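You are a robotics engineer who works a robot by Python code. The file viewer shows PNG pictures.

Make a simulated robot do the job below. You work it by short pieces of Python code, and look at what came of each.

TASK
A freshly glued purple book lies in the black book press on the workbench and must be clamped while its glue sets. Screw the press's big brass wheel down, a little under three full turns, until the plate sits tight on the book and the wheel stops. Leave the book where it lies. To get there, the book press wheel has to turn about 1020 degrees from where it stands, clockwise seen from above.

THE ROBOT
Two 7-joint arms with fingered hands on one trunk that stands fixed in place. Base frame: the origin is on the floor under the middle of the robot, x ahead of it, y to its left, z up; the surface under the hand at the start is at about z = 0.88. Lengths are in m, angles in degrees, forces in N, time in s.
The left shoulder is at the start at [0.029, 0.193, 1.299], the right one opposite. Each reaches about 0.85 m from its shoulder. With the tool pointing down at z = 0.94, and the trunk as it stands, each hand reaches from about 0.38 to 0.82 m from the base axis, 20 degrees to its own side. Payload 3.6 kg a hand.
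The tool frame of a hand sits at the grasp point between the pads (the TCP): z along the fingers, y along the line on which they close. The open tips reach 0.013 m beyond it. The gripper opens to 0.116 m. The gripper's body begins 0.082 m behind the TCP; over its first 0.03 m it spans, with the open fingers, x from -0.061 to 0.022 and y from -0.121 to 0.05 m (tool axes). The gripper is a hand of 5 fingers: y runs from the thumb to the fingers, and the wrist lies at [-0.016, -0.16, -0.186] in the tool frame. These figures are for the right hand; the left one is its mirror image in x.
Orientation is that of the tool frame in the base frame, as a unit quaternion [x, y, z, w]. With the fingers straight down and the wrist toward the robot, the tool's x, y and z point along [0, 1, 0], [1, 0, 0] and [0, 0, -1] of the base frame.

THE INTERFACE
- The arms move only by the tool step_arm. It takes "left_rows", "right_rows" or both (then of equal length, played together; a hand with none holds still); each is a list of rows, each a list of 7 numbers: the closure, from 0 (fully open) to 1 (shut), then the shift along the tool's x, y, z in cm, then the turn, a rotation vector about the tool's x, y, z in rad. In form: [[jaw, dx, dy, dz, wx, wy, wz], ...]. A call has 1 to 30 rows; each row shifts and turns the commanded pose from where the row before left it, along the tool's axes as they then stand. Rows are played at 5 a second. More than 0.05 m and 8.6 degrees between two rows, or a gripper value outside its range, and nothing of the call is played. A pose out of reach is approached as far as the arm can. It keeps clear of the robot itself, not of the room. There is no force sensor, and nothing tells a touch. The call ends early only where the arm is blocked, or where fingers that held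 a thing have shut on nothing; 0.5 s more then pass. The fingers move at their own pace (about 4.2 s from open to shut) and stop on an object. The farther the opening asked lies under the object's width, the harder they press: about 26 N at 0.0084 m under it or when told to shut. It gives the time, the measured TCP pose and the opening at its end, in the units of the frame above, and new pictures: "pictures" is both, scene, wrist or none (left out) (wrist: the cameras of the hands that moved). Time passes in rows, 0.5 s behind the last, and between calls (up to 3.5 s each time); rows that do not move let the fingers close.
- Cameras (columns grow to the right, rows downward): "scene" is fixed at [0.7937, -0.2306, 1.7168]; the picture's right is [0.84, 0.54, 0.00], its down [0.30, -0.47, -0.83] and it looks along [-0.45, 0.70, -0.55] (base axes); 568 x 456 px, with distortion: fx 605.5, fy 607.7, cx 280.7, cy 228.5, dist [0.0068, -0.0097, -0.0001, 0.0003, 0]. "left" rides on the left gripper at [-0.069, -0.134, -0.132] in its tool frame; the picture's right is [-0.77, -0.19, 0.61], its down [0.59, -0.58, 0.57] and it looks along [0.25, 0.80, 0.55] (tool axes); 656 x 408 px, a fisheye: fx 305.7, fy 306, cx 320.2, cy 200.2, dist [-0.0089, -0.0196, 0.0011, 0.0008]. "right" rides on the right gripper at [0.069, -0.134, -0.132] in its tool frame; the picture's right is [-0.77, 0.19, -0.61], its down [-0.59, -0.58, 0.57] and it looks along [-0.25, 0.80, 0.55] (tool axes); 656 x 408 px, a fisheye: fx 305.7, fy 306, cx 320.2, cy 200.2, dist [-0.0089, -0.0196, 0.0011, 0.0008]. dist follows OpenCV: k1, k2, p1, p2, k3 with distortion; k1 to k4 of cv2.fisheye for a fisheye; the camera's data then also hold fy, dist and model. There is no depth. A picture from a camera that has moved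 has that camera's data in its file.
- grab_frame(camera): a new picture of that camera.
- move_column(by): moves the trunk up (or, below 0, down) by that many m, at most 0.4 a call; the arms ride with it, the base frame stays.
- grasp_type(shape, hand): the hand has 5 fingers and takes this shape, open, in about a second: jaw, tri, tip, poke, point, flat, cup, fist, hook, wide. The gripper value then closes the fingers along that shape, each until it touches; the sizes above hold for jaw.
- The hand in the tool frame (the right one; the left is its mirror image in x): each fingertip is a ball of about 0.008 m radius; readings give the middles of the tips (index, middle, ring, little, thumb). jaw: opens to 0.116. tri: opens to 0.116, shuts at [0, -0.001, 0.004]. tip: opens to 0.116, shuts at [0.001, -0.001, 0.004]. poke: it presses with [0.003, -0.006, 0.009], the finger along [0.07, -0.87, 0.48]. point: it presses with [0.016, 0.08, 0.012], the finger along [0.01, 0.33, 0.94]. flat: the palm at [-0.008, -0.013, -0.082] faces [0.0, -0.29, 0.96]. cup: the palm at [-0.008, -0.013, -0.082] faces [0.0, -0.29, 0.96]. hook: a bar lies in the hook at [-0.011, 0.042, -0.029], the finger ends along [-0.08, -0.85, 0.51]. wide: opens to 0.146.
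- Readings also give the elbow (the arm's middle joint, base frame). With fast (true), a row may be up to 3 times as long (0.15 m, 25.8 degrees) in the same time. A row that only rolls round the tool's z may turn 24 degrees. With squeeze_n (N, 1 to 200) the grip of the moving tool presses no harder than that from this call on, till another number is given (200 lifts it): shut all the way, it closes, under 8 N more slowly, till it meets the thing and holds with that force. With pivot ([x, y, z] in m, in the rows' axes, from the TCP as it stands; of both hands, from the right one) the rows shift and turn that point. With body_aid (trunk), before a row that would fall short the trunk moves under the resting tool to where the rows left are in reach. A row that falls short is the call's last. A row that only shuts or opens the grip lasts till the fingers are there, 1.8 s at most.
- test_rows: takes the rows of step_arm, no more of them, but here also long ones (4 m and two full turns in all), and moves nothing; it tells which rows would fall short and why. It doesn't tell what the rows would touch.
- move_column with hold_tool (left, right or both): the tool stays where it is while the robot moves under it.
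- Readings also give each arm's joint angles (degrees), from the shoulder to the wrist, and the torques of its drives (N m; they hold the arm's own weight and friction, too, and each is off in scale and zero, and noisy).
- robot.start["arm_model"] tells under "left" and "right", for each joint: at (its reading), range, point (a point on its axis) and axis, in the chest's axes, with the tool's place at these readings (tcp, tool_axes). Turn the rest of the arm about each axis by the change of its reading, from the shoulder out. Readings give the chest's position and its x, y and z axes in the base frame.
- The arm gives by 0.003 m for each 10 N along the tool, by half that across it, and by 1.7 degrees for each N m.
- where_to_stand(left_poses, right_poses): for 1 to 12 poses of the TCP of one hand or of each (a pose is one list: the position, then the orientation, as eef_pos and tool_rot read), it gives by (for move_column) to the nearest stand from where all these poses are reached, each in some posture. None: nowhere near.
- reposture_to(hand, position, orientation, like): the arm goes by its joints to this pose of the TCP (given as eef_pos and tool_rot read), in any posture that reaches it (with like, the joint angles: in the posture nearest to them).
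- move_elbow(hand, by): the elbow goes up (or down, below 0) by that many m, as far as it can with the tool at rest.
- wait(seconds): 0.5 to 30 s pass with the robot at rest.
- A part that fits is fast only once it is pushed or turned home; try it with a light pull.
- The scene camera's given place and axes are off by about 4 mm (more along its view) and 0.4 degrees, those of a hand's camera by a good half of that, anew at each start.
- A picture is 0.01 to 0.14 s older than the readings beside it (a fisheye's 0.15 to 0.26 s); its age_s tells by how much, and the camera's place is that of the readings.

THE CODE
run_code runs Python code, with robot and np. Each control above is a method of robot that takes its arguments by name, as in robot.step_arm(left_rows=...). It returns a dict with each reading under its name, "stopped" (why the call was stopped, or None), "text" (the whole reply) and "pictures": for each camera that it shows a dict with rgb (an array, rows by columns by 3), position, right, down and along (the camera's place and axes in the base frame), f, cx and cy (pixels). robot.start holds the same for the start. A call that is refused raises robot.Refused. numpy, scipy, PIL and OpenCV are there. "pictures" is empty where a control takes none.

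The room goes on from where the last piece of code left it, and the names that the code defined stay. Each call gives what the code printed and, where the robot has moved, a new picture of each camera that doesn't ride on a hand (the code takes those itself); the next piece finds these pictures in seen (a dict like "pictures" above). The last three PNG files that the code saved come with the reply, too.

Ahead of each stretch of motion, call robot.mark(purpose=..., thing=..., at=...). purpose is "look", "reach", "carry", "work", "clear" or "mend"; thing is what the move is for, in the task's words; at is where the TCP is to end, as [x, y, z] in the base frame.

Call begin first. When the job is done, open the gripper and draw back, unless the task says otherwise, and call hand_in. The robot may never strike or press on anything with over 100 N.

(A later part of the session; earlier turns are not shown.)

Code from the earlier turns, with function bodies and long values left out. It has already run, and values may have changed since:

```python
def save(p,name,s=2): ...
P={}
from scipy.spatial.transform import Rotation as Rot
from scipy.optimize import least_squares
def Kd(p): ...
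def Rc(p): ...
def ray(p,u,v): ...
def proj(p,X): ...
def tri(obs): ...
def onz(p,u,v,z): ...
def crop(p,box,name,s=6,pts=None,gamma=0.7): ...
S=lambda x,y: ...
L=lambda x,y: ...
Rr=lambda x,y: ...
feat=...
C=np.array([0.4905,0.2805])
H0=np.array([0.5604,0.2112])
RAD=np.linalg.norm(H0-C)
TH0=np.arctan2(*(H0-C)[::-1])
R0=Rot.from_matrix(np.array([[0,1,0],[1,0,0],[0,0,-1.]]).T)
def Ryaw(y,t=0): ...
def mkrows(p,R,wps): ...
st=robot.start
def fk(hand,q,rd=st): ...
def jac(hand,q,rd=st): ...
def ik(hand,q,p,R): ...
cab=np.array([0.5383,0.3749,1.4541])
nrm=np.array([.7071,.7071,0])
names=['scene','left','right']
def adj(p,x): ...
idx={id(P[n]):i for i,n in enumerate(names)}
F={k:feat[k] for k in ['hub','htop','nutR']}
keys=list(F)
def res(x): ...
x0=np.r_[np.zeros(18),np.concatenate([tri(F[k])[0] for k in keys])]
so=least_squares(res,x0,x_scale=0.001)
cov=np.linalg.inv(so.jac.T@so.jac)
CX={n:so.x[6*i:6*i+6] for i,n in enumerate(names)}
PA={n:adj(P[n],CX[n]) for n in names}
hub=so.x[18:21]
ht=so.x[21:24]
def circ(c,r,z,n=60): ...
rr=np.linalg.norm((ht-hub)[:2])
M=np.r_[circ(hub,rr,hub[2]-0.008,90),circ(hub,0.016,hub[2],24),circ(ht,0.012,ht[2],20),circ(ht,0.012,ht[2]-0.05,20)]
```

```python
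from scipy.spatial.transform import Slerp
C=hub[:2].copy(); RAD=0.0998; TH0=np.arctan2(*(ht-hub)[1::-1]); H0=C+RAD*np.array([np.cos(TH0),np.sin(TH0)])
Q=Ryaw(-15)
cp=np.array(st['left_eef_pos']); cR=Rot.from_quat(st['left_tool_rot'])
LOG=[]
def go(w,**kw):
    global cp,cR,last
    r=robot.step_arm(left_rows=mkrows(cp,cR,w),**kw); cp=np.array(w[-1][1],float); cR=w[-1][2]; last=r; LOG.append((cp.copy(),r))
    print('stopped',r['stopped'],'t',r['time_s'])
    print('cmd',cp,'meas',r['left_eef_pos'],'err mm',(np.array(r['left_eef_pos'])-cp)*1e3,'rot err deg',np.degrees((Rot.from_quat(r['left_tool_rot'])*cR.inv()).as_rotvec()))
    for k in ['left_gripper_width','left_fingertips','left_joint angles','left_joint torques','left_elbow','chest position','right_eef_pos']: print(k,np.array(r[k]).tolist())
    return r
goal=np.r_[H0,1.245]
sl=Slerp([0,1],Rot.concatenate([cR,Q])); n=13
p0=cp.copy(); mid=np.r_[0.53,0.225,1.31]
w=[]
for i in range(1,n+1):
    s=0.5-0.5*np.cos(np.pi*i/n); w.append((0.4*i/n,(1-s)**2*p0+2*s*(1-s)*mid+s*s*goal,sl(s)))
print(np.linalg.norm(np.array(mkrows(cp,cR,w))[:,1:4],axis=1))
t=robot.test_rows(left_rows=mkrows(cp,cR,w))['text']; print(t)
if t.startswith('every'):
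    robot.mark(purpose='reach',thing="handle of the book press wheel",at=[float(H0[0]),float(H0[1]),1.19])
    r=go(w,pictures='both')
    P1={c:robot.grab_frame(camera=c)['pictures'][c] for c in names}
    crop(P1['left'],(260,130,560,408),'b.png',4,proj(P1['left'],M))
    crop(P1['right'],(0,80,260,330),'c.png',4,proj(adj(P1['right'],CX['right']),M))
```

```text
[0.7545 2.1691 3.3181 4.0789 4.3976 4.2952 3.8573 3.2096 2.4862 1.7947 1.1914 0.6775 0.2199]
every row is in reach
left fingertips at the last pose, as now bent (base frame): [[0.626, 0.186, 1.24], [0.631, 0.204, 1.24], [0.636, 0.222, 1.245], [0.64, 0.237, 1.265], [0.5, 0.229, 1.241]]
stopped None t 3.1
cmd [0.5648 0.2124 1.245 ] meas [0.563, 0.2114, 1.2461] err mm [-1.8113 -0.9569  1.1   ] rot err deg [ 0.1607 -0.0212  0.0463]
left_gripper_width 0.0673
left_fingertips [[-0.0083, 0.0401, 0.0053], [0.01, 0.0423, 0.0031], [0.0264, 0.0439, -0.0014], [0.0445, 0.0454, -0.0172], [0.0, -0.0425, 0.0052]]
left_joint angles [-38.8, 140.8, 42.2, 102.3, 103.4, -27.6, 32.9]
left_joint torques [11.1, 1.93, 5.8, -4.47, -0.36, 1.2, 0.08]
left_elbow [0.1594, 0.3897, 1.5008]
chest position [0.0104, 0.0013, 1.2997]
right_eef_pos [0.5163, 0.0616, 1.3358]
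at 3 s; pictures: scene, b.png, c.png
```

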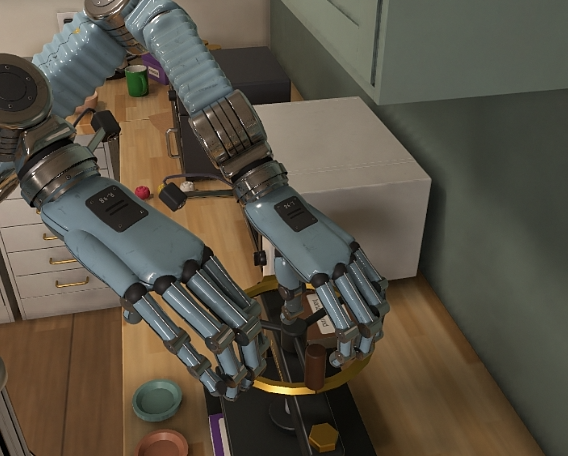

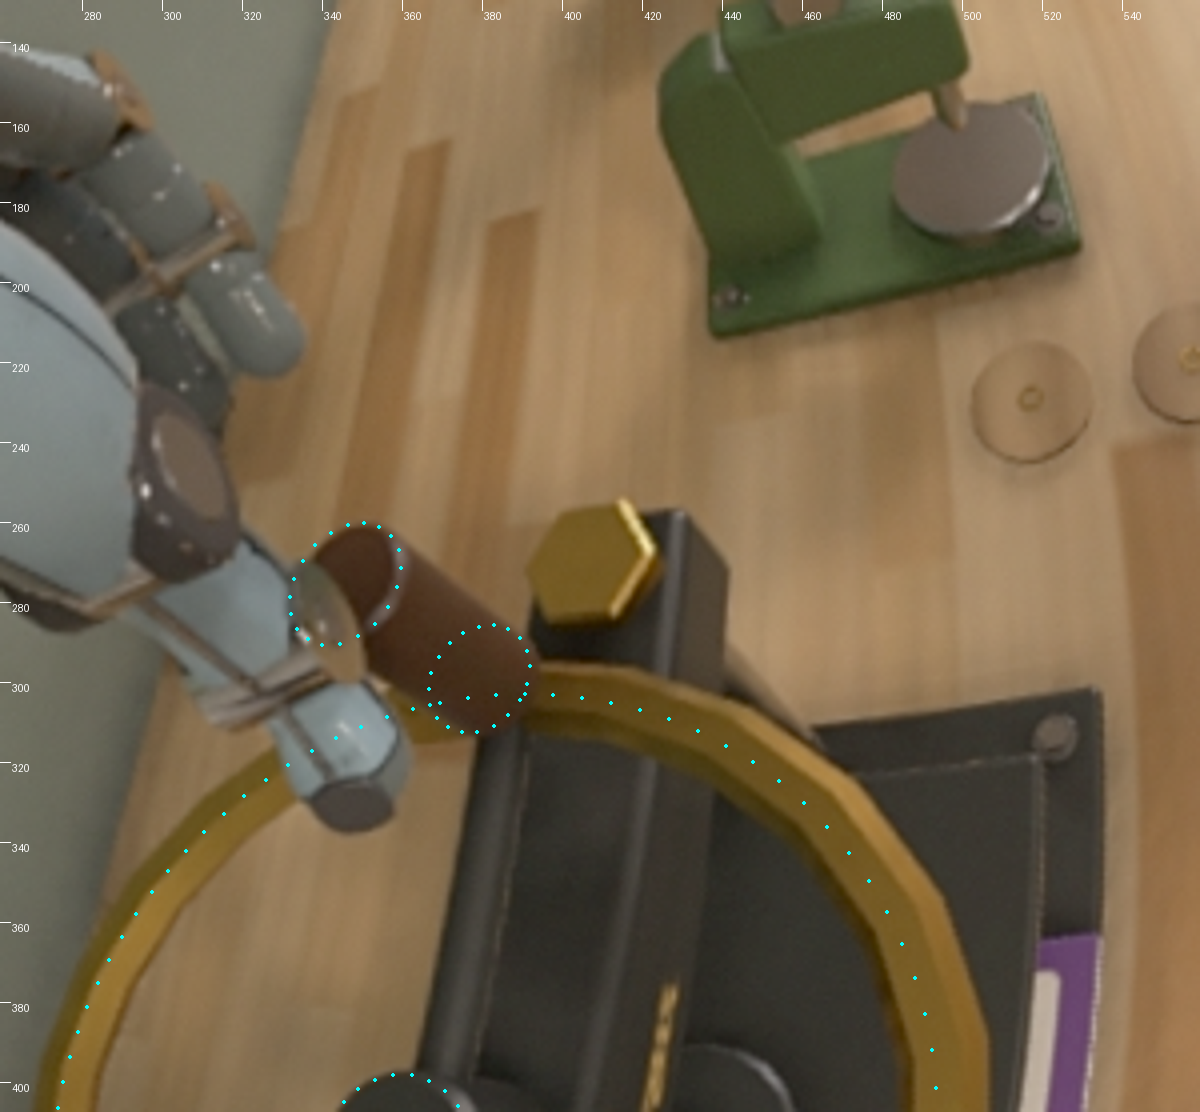

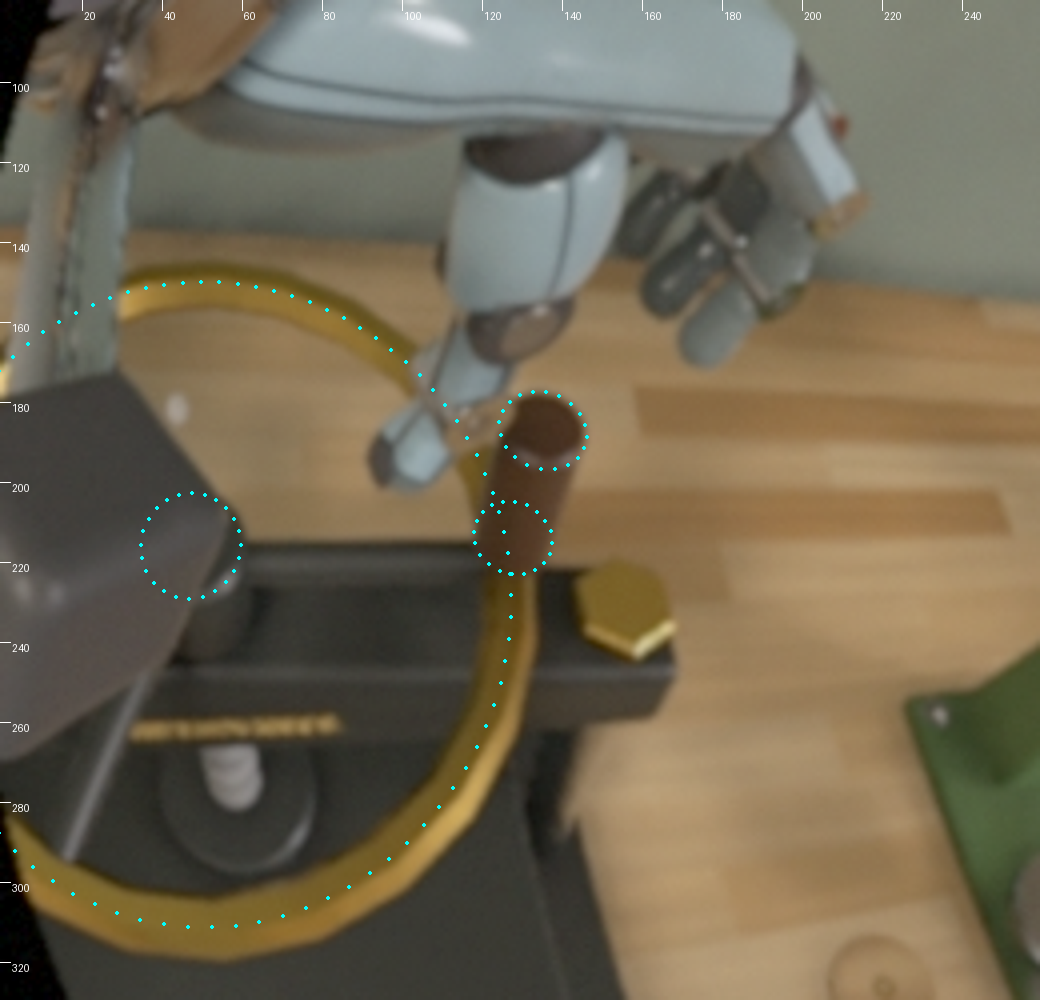

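```python
ZG=1.19
def hp(a,z=None,c=None,r=None):
    c=C if c is None else c; r=RAD if r is None else r
    return np.r_[c+r*np.array([np.cos(TH0-np.radians(a)),np.sin(TH0-np.radians(a))]),ZG if z is None else z]
ok=True
for step in [12.5,25,36]:
    w=[(0.4,hp(0),Q)]+[(1,hp(step*i),Q) for i in range(1,30)]
    t=robot.test_rows(left_rows=mkrows(cp,cR,w))['text']; print(t[:250]); ok&=t.startswith('every')
if ok:
    w=[(j,hp(0,z),Q) for j,z in [(0.43,1.238),(0.47,1.223),(0.51,1.207),(0.55,1.195),(0.6,ZG),(1,ZG),(1,ZG)]]
    r=go(w,pictures='both')
    P2={c:robot.grab_frame(camera=c)['pictures'][c] for c in names}
    crop(P2['scene'],(200,260,400,456),'a.png',5)
    crop(P2['left'],(260,130,560,408),'b.png',4,proj(P2['left'],M))
    crop(P2['right'],(0,80,260,330),'c.png',4,proj(adj(P2['right'],CX['right']),M))
```

```text
every row is in reach
left fingertips at the last pose, as now bent (base frame): [[0.598, 0.19, 1.185], [0.605, 0.207, 1.186], [0.61, 0.224, 1.191], [0.617, 0.239, 1.207], [0.521, 0.219, 1.185]]
every row is in reach
left fingertips at the last pose, as now bent (base frame): [[0.595, 0.188, 1.185], [0.601, 0.204, 1.186], [0.607, 0.221, 1.191], [0.614, 0.236, 1.207], [0.517, 0.217, 1.185]]
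every row is in reach
left fingertips at the last pose, as now bent (base frame): [[0.629, 0.249, 1.185], [0.636, 0.266, 1.186], [0.641, 0.282, 1.191], [0.648, 0.297, 1.207], [0.552, 0.278, 1.185]]
stopped None t 6.5
cmd [0.5648 0.2124 1.19  ] meas [0.5648, 0.211, 1.1881] err mm [-0.0113 -1.3569 -1.9   ] rot err deg [ 0.1395 -0.1818  0.0463]
left_gripper_width 0.0127
left_fingertips [[-0.0095, 0.0142, 0.0036], [0.0095, 0.0165, 0.0037], [0.0266, 0.0116, -0.001], [0.0441, 0.014, -0.017], [0.0005, -0.017, 0.004]]
left_joint angles [-46.7, 141.3, 43.0, 105.2, 86.4, -22.1, 47.4]
left_joint torques [11.4, 0.46, 5.96, -3.99, -0.31, 0.58, -0.02]
left_elbow [0.1754, 0.3915, 1.4865]
chest position [0.0107, 0.0012, 1.3]
right_eef_pos [0.5166, 0.0614, 1.3358]
at 7 s; pictures: scene, a.png, b.png, c.png
```

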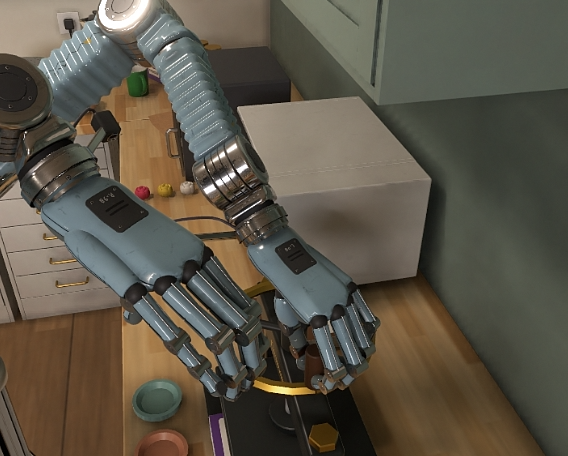

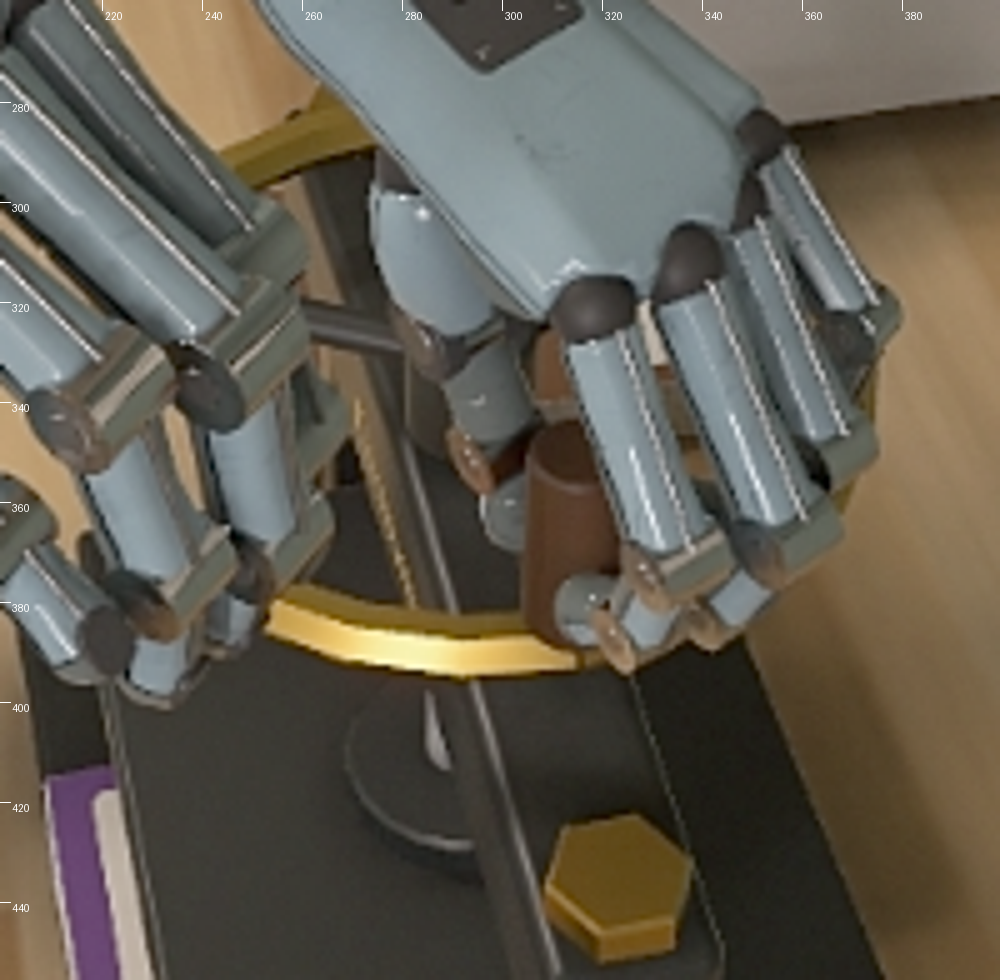

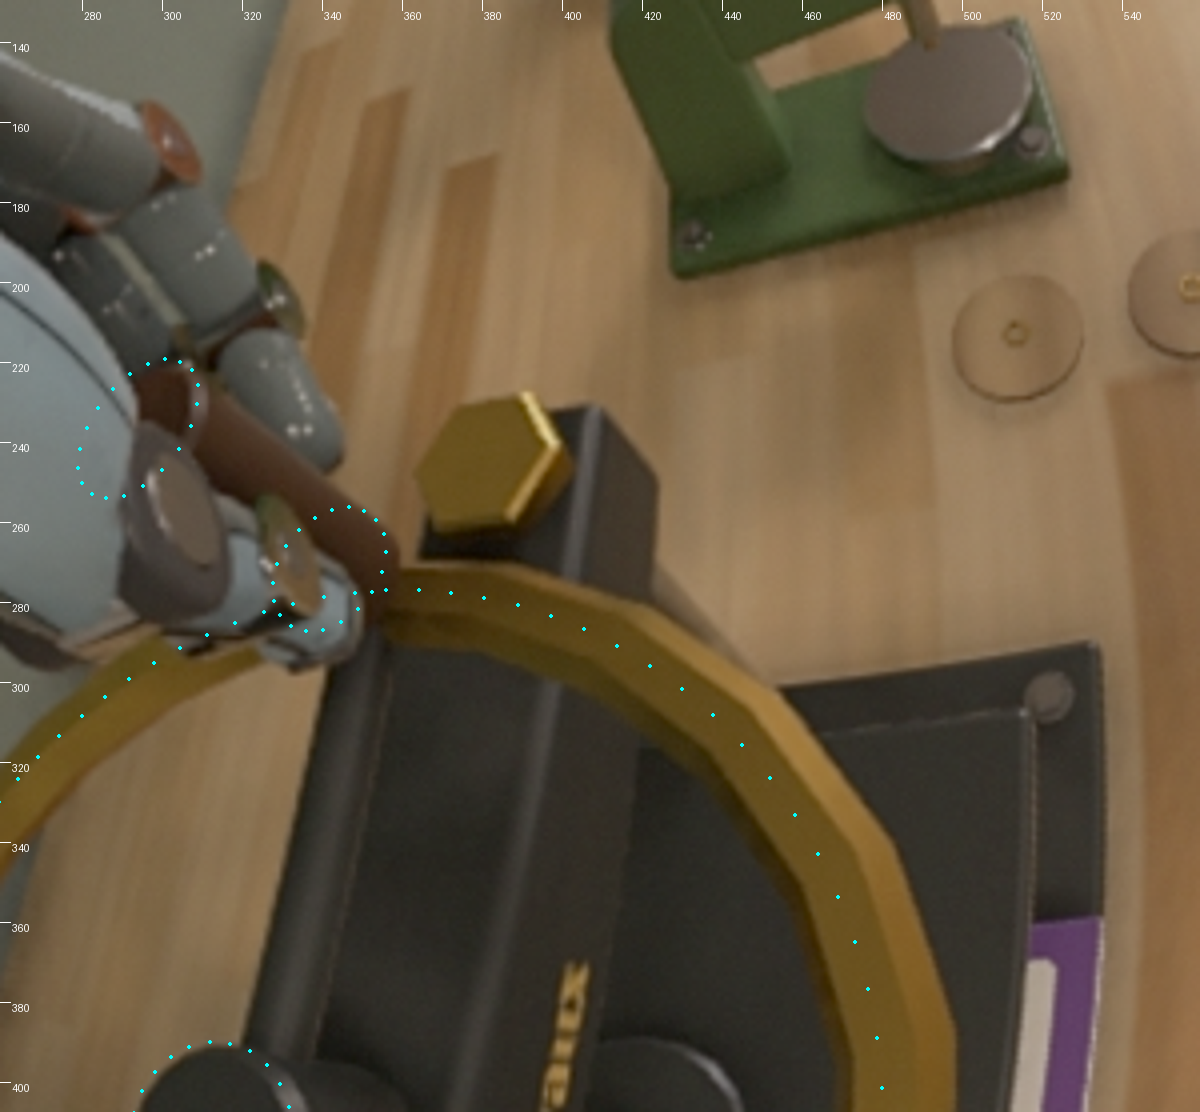

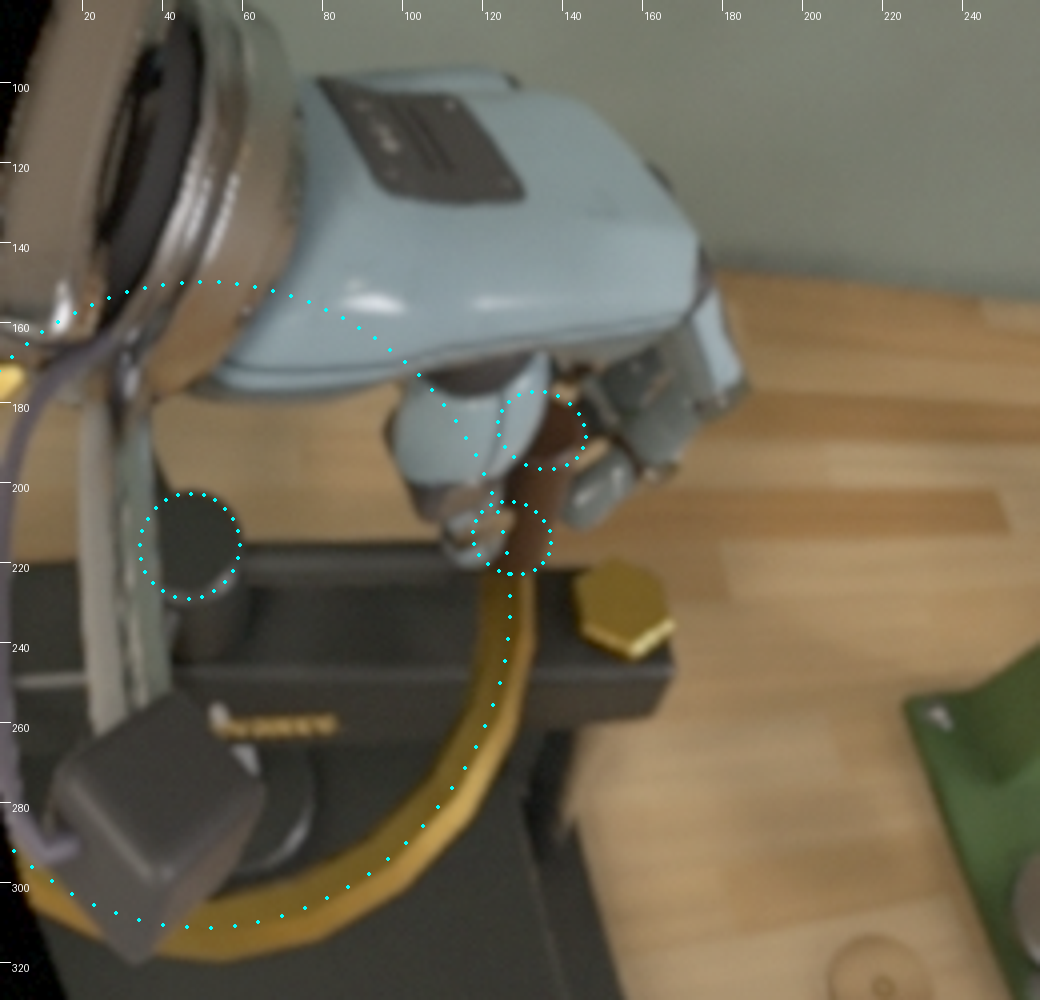

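```python
def status(r):
    f=np.array(r['left_fingertips'])[[0,1,4],:2]
    A=2*(f[1:]-f[0]); b=(f[1:]**2).sum(1)-(f[0]**2).sum(); c=np.linalg.solve(A,b)
    X=np.array(r['left_eef_pos'])+Rot.from_quat(r['left_tool_rot']).apply([*c,0])
    d=X[:2]-C; a=np.degrees(TH0-np.arctan2(d[1],d[0])); a=ANG+((a-ANG+180)%360-180)
    print('handle in tool mm',(c*1e3).round(1),'r',round(np.linalg.norm(f[0]-c)*1e3,1),'base',X,'radius',round(np.linalg.norm(d),4),'angle',round(a,1),'cmd',ANG)
    return a,c,np.linalg.norm(f[0]-c)
def model(a,dz=0):
    h=hp(a); return np.r_[circ(hub,rr,hub[2]-0.008+dz,90),circ(hub,0.016,hub[2]+dz,24),circ(h,0.012,ht[2]+dz,20),circ(h,0.012,ht[2]-0.052+dz,20)]
def look(a,dz=0):
    Pn={c:robot.grab_frame(camera=c)['pictures'][c] for c in names}; Mm=model(a,dz)
    crop(Pn['scene'],(180,220,400,456),'a.png',4,proj(adj(Pn['scene'],CX['scene']),Mm))
    crop(Pn['left'],(200,60,656,408),'b.png',3,proj(Pn['left'],Mm))
    crop(Pn['right'],(0,100,260,400),'c.png',3,proj(adj(Pn['right'],CX['right']),Mm))
    return Pn
robot.mark(purpose='work',thing="book press wheel",at=[float(x) for x in hp(120)])
angs=[3,10,20,30,40,50,60,70,80,90,100,110,117,120]; ANG=120
r=go([(1,hp(a),Q) for a in angs]); a,_,_=status(r); P3=look(a)
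```

```text
stopped None t 9.8
cmd [0.3977 0.2565 1.19  ] meas [0.3948, 0.2509, 1.1904] err mm [-2.8758 -5.5687  0.4   ] rot err deg [-0.0423 -0.3214 -0.5267]
left_gripper_width 0.0099
left_fingertips [[-0.0065, -0.0013, 0.0016], [0.0103, 0.013, 0.0052], [0.0282, 0.0041, 0.0], [0.0436, 0.0057, -0.0166], [-0.0026, -0.0132, 0.0015]]
left_joint angles [-28.3, 98.3, 42.6, 138.9, 77.1, -51.5, 40.8]
left_joint torques [4.59, 8.25, 6.23, -5.68, -2.11, -0.08, -0.09]
left_elbow [0.0284, 0.4988, 1.3589]
chest position [0.0079, -0.0013, 1.3]
right_eef_pos [0.5161, 0.0586, 1.335]
handle in tool mm [ 9.2 -2.7] r 15.8 base [0.3946 0.2605 1.1904] radius 0.1018 angle 122.6 cmd 120
at 10 s; pictures: scene, a.png, b.png, c.png
```

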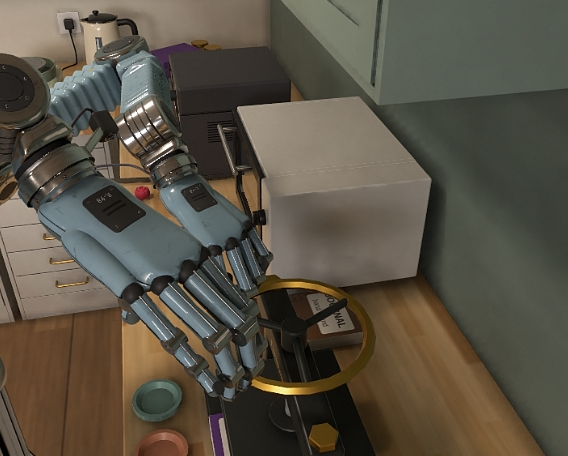

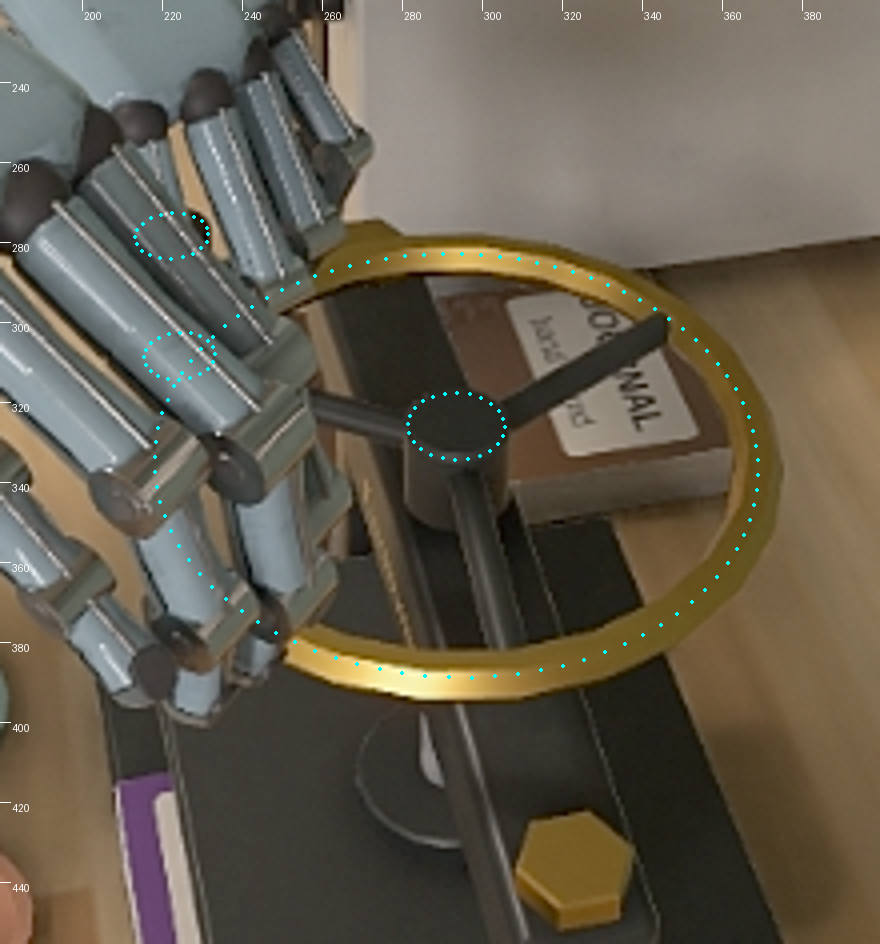

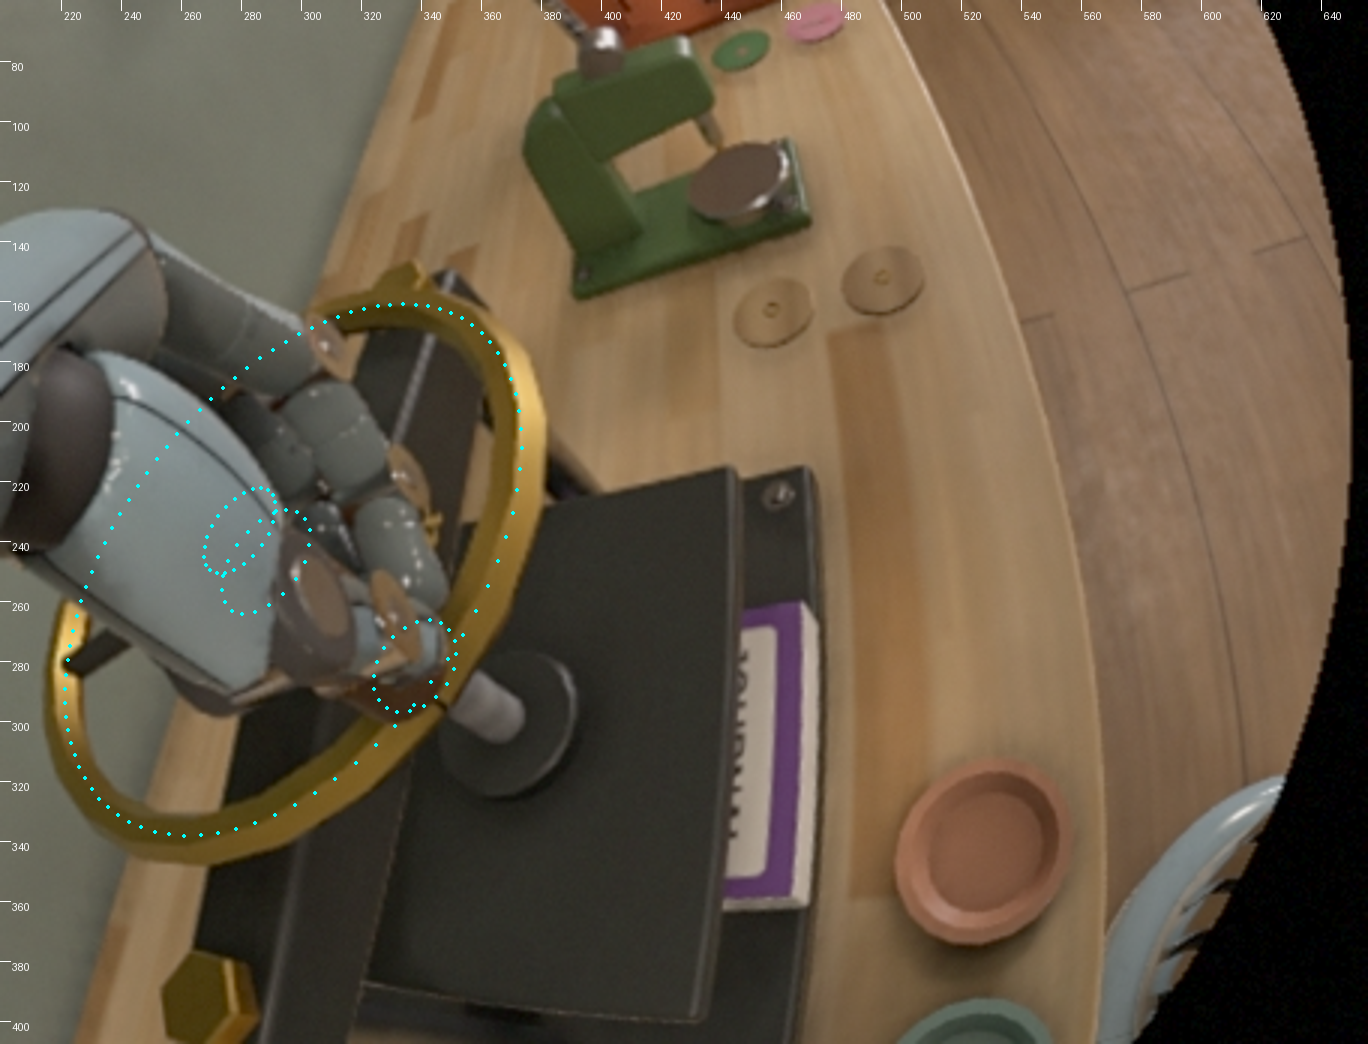

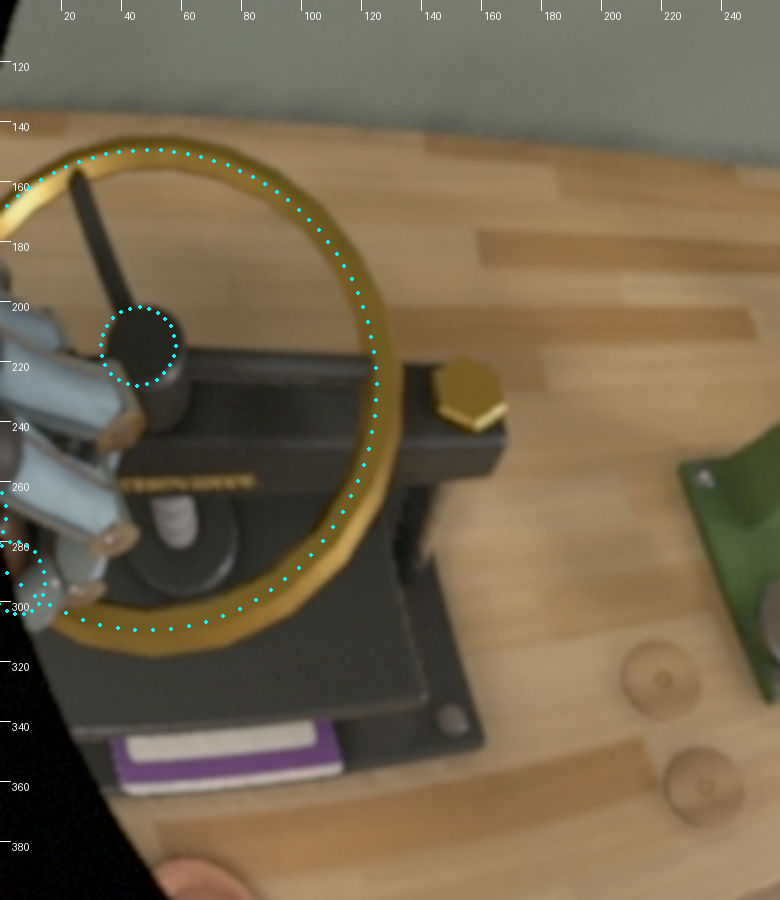

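```python
def greg(hand,rd):
    t,T,pts,ax=fk(hand,rd[hand+'_joint angles'],rd); g=np.array([0,0,-9.81]); cols=[]
    for X,upto in [(pts[3],3),(pts[5],4),(0.5*(pts[5]+t-T[:,2]*0.05),7)]:
        cols.append([-(np.cross(X-pts[i],g)@ax[i]) if i<upto else 0 for i in range(7)])
    return np.array(cols).T
D=[('left',st),('right',st),('left',LOG[0][1])]
A=np.vstack([greg(h,d) for h,d in D]); b=np.concatenate([d[h+'_joint torques'] for h,d in D])
mG=np.linalg.lstsq(A,b,rcond=None)[0]; print(mG); print((b-A@mG).reshape(-1,7))
def force(rd):
    e=np.array(rd['left_joint torques'])-greg('left',rd)@mG; J=jac('left',rd['left_joint angles'],rd)
    W=1/np.array([.8,.8,.5,.5,.25,.25,.25]); f=np.linalg.lstsq(J[:3].T*W[:,None],e*W,rcond=None)[0]
    print('ext tau',e.round(2),'force by hand',f.round(1),'resid',(e-J[:3].T@f).round(2)); return f
for c,d in LOG: force(d)
print(last['text'])
crop(P3['left'],(260,190,400,330),'b.png',7,gamma=0.55)
crop(P3['right'],(0,200,100,330),'c.png',7,gamma=0.55)
```

```text
[2.6228 0.6188 1.5119]
[[-0.2906  0.7762  0.0298  0.0785 -0.1501  0.1672 -0.0692]
 [-0.1996 -1.2447  2.0994  0.439  -0.7651  0.1791 -0.0398]
 [-0.7004 -0.4262 -0.5935  0.0861 -0.1683  0.1591 -0.0098]]
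ext tau [-0.7  -0.43 -0.59  0.09 -0.17  0.16 -0.01] force by hand [ 2.4 -0.2 -1.9] resid [ 0.04 -0.65 -0.12  0.22 -0.06  0.12  0.  ]
ext tau [-0.81 -0.86 -0.48  0.04 -0.08 -0.28 -0.11] force by hand [-0.9  1.2 -0.2] resid [-0.4  -0.5   0.14  0.06 -0.05  0.05 -0.06]
ext tau [-0.62  0.46 -0.38 -3.71 -1.6  -1.03 -0.18] force by hand [ 6.7  6.7 -2.4] resid [-0.02  0.93  0.06 -0.08  0.03 -0.04  0.06]
time_s: 9.8
left_eef_pos: [0.3948, 0.2509, 1.1904]
left_tool_rot: [0.796, 0.605, 0.002, 0.002]
left_gripper_width: 0.0099
left_shape: jaw
left_fingertips: [[-0.0065, -0.0013, 0.0016], [0.0103, 0.013, 0.0052], [0.0282, 0.0041, 0.0], [0.0436, 0.0057, -0.0166], [-0.0026, -0.0132, 0.0015]]
left_joint angles: [-28.3, 98.3, 42.6, 138.9, 77.1, -51.5, 40.8]
left_joint torques: [4.59, 8.25, 6.23, -5.68, -2.11, -0.08, -0.09]
left_elbow: [0.0284, 0.4988, 1.3589]
right_eef_pos: [0.5161, 0.0586, 1.335]
right_tool_rot: [0.707, 0.707, 0.0, -0.001]
right_gripper_width: 0.1157
right_shape: jaw
right_fingertips: [[0.0091, 0.0657, 0.005], [-0.0103, 0.0658, 0.0044], [-0.0289, 0.0662, 0.0007], [-0.044, 0.0657, -0.0194], [-0.0003, -0.0674, 0.0037]]
right_joint angles: [107.9, 37.6, -59.7, 100.1, -114.8, 100.1, -99.5]
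right_joint torques: [15.29, 4.23, 9.31, -1.32, -1.81, -0.04, 0.09]
right_elbow: [0.3366, -0.2325, 1.4425]
left joints allow a turn about the tool's z of: [40.0, -10.0]
trunk travel left (down, up): [-0.492, 0.27]
chest position: [0.0079, -0.0013, 1.3]
chest axes: [[0.9995, 0.0014, -0.032], [-0.0014, 1.0, 0.0008], [0.032, -0.0007, 0.9995]]
at 10 s; pictures: b.png, c.png
```

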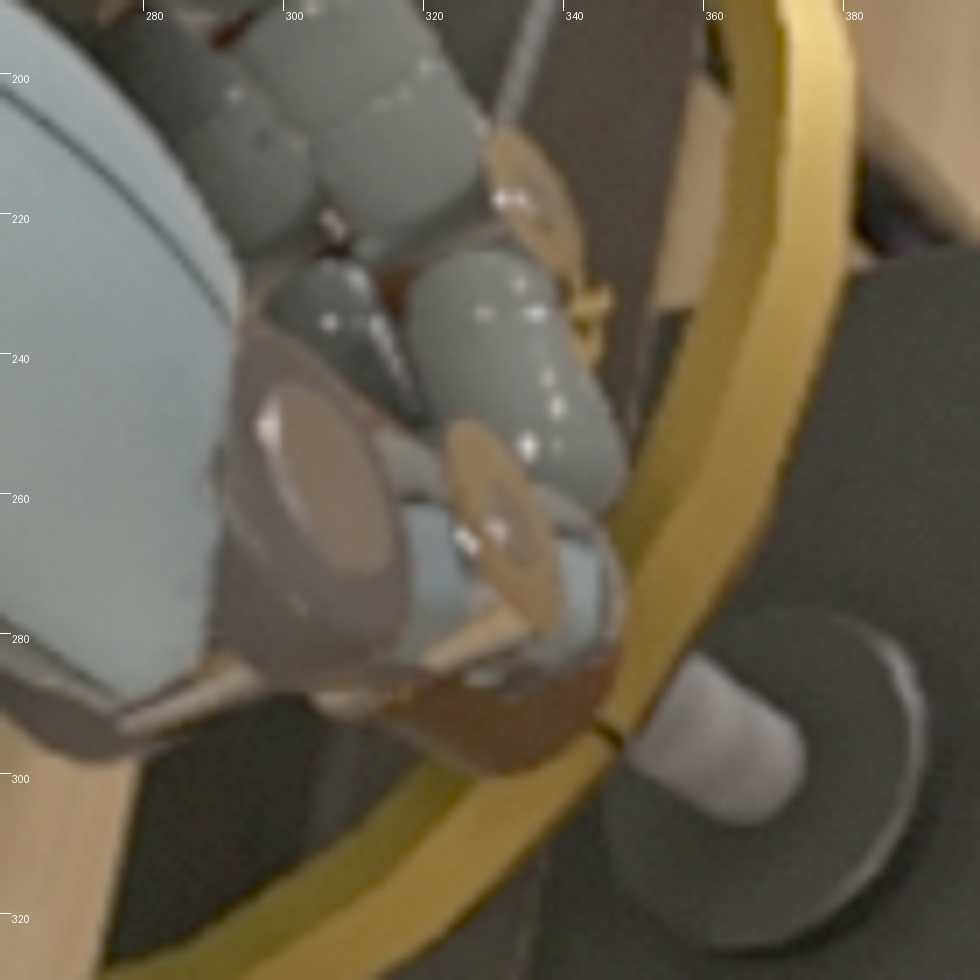

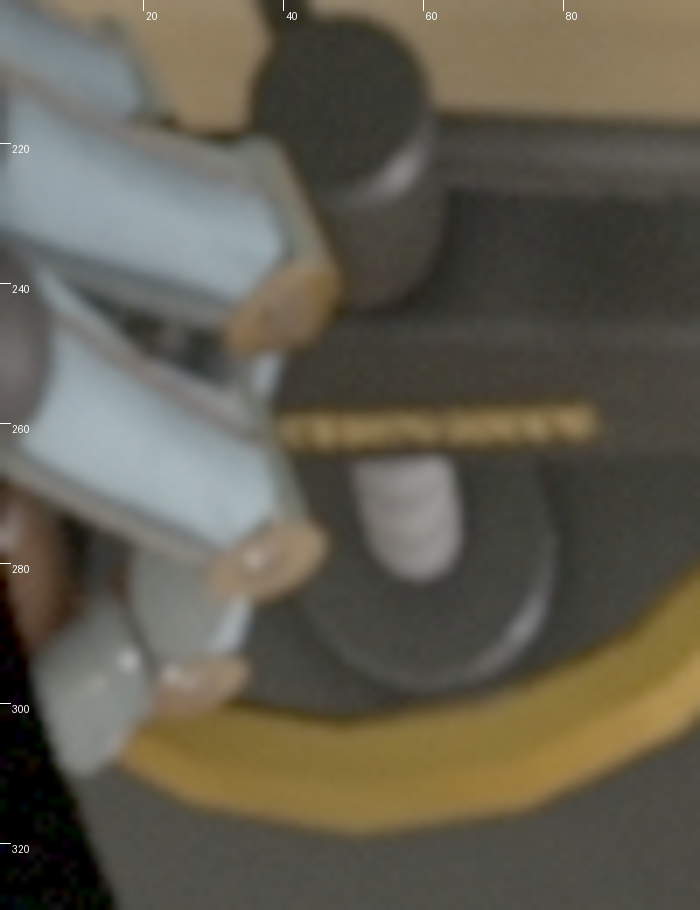

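```python
def Rside(phi,tilt=0):
    B=Rot.from_matrix(np.array([[0,0,-1],[1,0,0],[0,-1,0.]]).T)
    # tilt>0 raises the wrist
    return Rot.from_euler('z',phi,degrees=True)*Rot.from_rotvec(np.radians(tilt)*np.array([0.669,0.743,0]))*B
print(Rside(0,8).apply([0.016,-0.16,-0.186]))
off=np.array([0,-0.0104,0])
for phi in [15,0,-15]:
    Qs=Rside(phi,0); g=np.array([0,-0.005,-0.055]); o=Qs.apply(g)
    sl=Slerp([0,1],Rot.concatenate([Q,Qs]))
    w=[(1,hp(150)+off,Q),(1,hp(183)+off,Q),(0.5,hp(183,1.25)+off,Q)]
    pa=hp(183,1.25)+off; pb=hp(180,1.30)-o
    w+=[(0,pa+(pb-pa)*s,sl(s)) for s in [.25,.5,.75,1]]
    w+=[(0.5,hp(a,1.234)-o,Qs) for a in np.linspace(180,1040,23)]
    print(phi,robot.test_rows(left_rows=mkrows(cp,cR,w))['text'][:400])
    q=last['left_joint angles']
    for i,(j,p,R) in enumerate(w[:18]):
        q=ik('left',q,p,R); pts=fk('left',q)[2]
        if i%2: print(i,q.round(0),pts[3].round(2),pts[5].round(2))
```

```text
[-0.1599  0.1859  0.018 ]
15 every row is in reach
left fingertips at the last pose, as now bent (base frame): [[0.612, 0.22, 1.241], [0.628, 0.22, 1.224], [0.616, 0.223, 1.206], [0.614, 0.239, 1.19], [0.6, 0.217, 1.237]]
1 [-29.  92.  42. 123.  89. -51.  15.] [0.01 0.5  1.33] [0.28 0.4  1.38]
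3 [-25.  89.  47. 115. 107. -54.  19.] [0.01 0.51 1.31] [0.27 0.44 1.42]
5 [-24.  74.  40. 119. 118. -35.  39.] [-0.02  0.5   1.24] [0.25 0.47 1.33]
7 [-22.  59.  26. 123. 118. -21.  41.] [-0.04  0.47  1.16] [0.24 0.44 1.22]
9 [  7.  62.   6. 100. 117. -23.  39.] [0.08 0.47 1.16] [0.36 0.45 1.22]
11 [ 42.  81. -51. 109. 125.  15.  48.] [0.16 0.48 1.28] [0.4  0.33 1.22]
13 [ 44.  90. -63. 137. 140.  38.  32.] [0.14 0.49 1.32] [0.29 0.27 1.22]
15 [ 28. 117. -66. 141. 100.  46.  74.] [0.04 0.48 1.42] [0.21 0.37 1.22]
17 [ 29. 111. -62. 114.  77.  41. 106.] [0.06 0.49 1.39] [0.29 0.47 1.22]
0 every row is in reach
left fingertips at the last pose, as now bent (base frame): [[0.597, 0.216, 1.241], [0.612, 0.212, 1.224], [0.602, 0.218, 1.206], [0.604, 0.234, 1.19], [0.585, 0.216, 1.237]]
1 [-29.  92.  42. 123.  89. -51.  15.] [0.01 0.5  1.33] [0.28 0.4  1.38]
3 [-24.  91.  46. 112. 113. -56.  14.] [0.01 0.51 1.32] [0.28 0.45 1.42]
5 [-18.  78.  36. 109. 136. -47.  22.] [0.   0.5  1.25] [0.28 0.5  1.34]
7 [-17.  61.  25. 111. 141. -41.  21.] [-0.02  0.47  1.16] [0.27 0.48 1.22]
9 [ 14.  62.   4.  87. 138. -45.  19.] [0.11 0.47 1.17] [0.39 0.5  1.22]
11 [ 25.  61. -14.  97. 127. -25.  30.] [0.16 0.45 1.17] [0.43 0.38 1.22]
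13 [ 13.  78. -21. 126. 123.   2.  41.] [0.1  0.49 1.23] [0.32 0.32 1.22]
15 [-21.  59.  23. 128. 129. -29.  31.] [-0.04  0.47  1.16] [0.24 0.41 1.22]
17 [ -4.  60.  20.  99. 136. -48.  23.] [0.04 0.47 1.15] [0.31 0.51 1.22]
-15 every row is in reach
left fingertips at the last pose, as now bent (base frame): [[0.582, 0.217, 1.241], [0.596, 0.209, 1.224], [0.588, 0.218, 1.206], [0.594, 0.233, 1.19], [0.571, 0.22, 1.237]]
1 [-29.  92.  42. 123.  89. -51.  15.] [0.01 0.5  1.33] [0.28 0.4  1.38]
3 [-23.  93.  44. 108. 118. -59.   8.] [0.02 0.5  1.34] [0.29 0.46 1.43]
5 [-13.  85.  27.  98. 151. -59.   8.] [0.03 0.51 1.28] [0.31 0.52 1.34]
7 [-10.  70.  15.  98. 157. -58.   7.] [0.02 0.49 1.2 ] [0.31 0.52 1.22]
9 [ 25.  65.  -7.  69. 151. -66.   8.] [0.15 0.47 1.19] [0.43 0.53 1.22]
11 [ 32.  59. -16.  82. 143. -47.  14.] [0.19 0.44 1.18] [0.47 0.41 1.22]
13 [ 13.  67. -11. 115. 142. -27.  20.] [0.1  0.48 1.18] [0.36 0.35 1.22]
15 [-16.  66.  18. 116. 151. -45.  13.] [-0.01  0.48  1.18] [0.28 0.45 1.22]
17 [  5.  68.   8.  84. 153. -64.   9.] [0.07 0.48 1.19] [0.35 0.55 1.22]
at 10 s; pictures: scene
```

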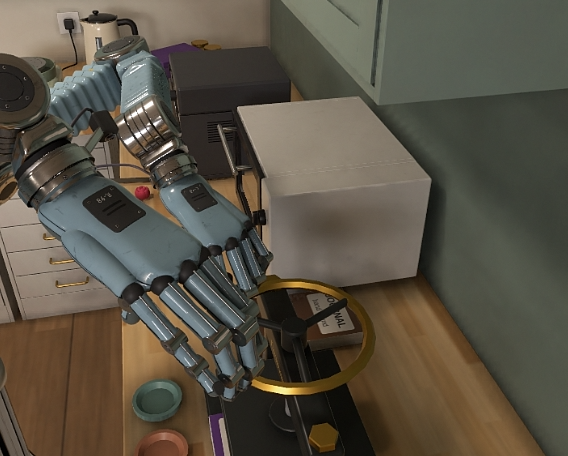

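```python
robot.mark(purpose='work',thing="book press wheel",at=[float(x) for x in hp(183)+off])
ANG=183
r=go([(1,hp(a)+off,Q) for a in [130,139,150,161,172,180,183]]); a,_,_=status(r); force(r); P4=look(a)
```

```text
stopped None t 11.6
cmd [0.4269 0.3462 1.19  ] meas [0.4289, 0.3384, 1.1908] err mm [ 1.9798 -7.7752  0.8   ] rot err deg [-0.2728 -0.2093 -0.5267]
left_gripper_width 0.0075
left_fingertips [[-0.0075, 0.0023, 0.0032], [0.0105, 0.0103, 0.005], [0.028, 0.0073, 0.0], [0.0436, 0.0057, -0.0166], [-0.0021, -0.0084, -0.0006]]
left_joint angles [-30.2, 92.3, 42.6, 122.9, 89.6, -50.2, 14.6]
left_joint torques [2.58, 7.07, 7.1, -5.4, -2.29, -0.96, -0.33]
left_elbow [0.0094, 0.5043, 1.3327]
chest position [0.0111, -0.0026, 1.2999]
right_eef_pos [0.5182, 0.0582, 1.3344]
handle in tool mm [3.7 1.3] r 11.3 base [0.4311 0.3417 1.1908] radius 0.0862 angle 178.4 cmd 183
ext tau [-2.73 -2.13 -0.53 -4.21 -2.18 -2.13 -0.42] force by hand [-5.1 13.8  0.5] resid [-0.41 -0.32  0.13  0.21 -0.09  0.03  0.04]
at 12 s; pictures: scene, a.png, b.png, c.png
```

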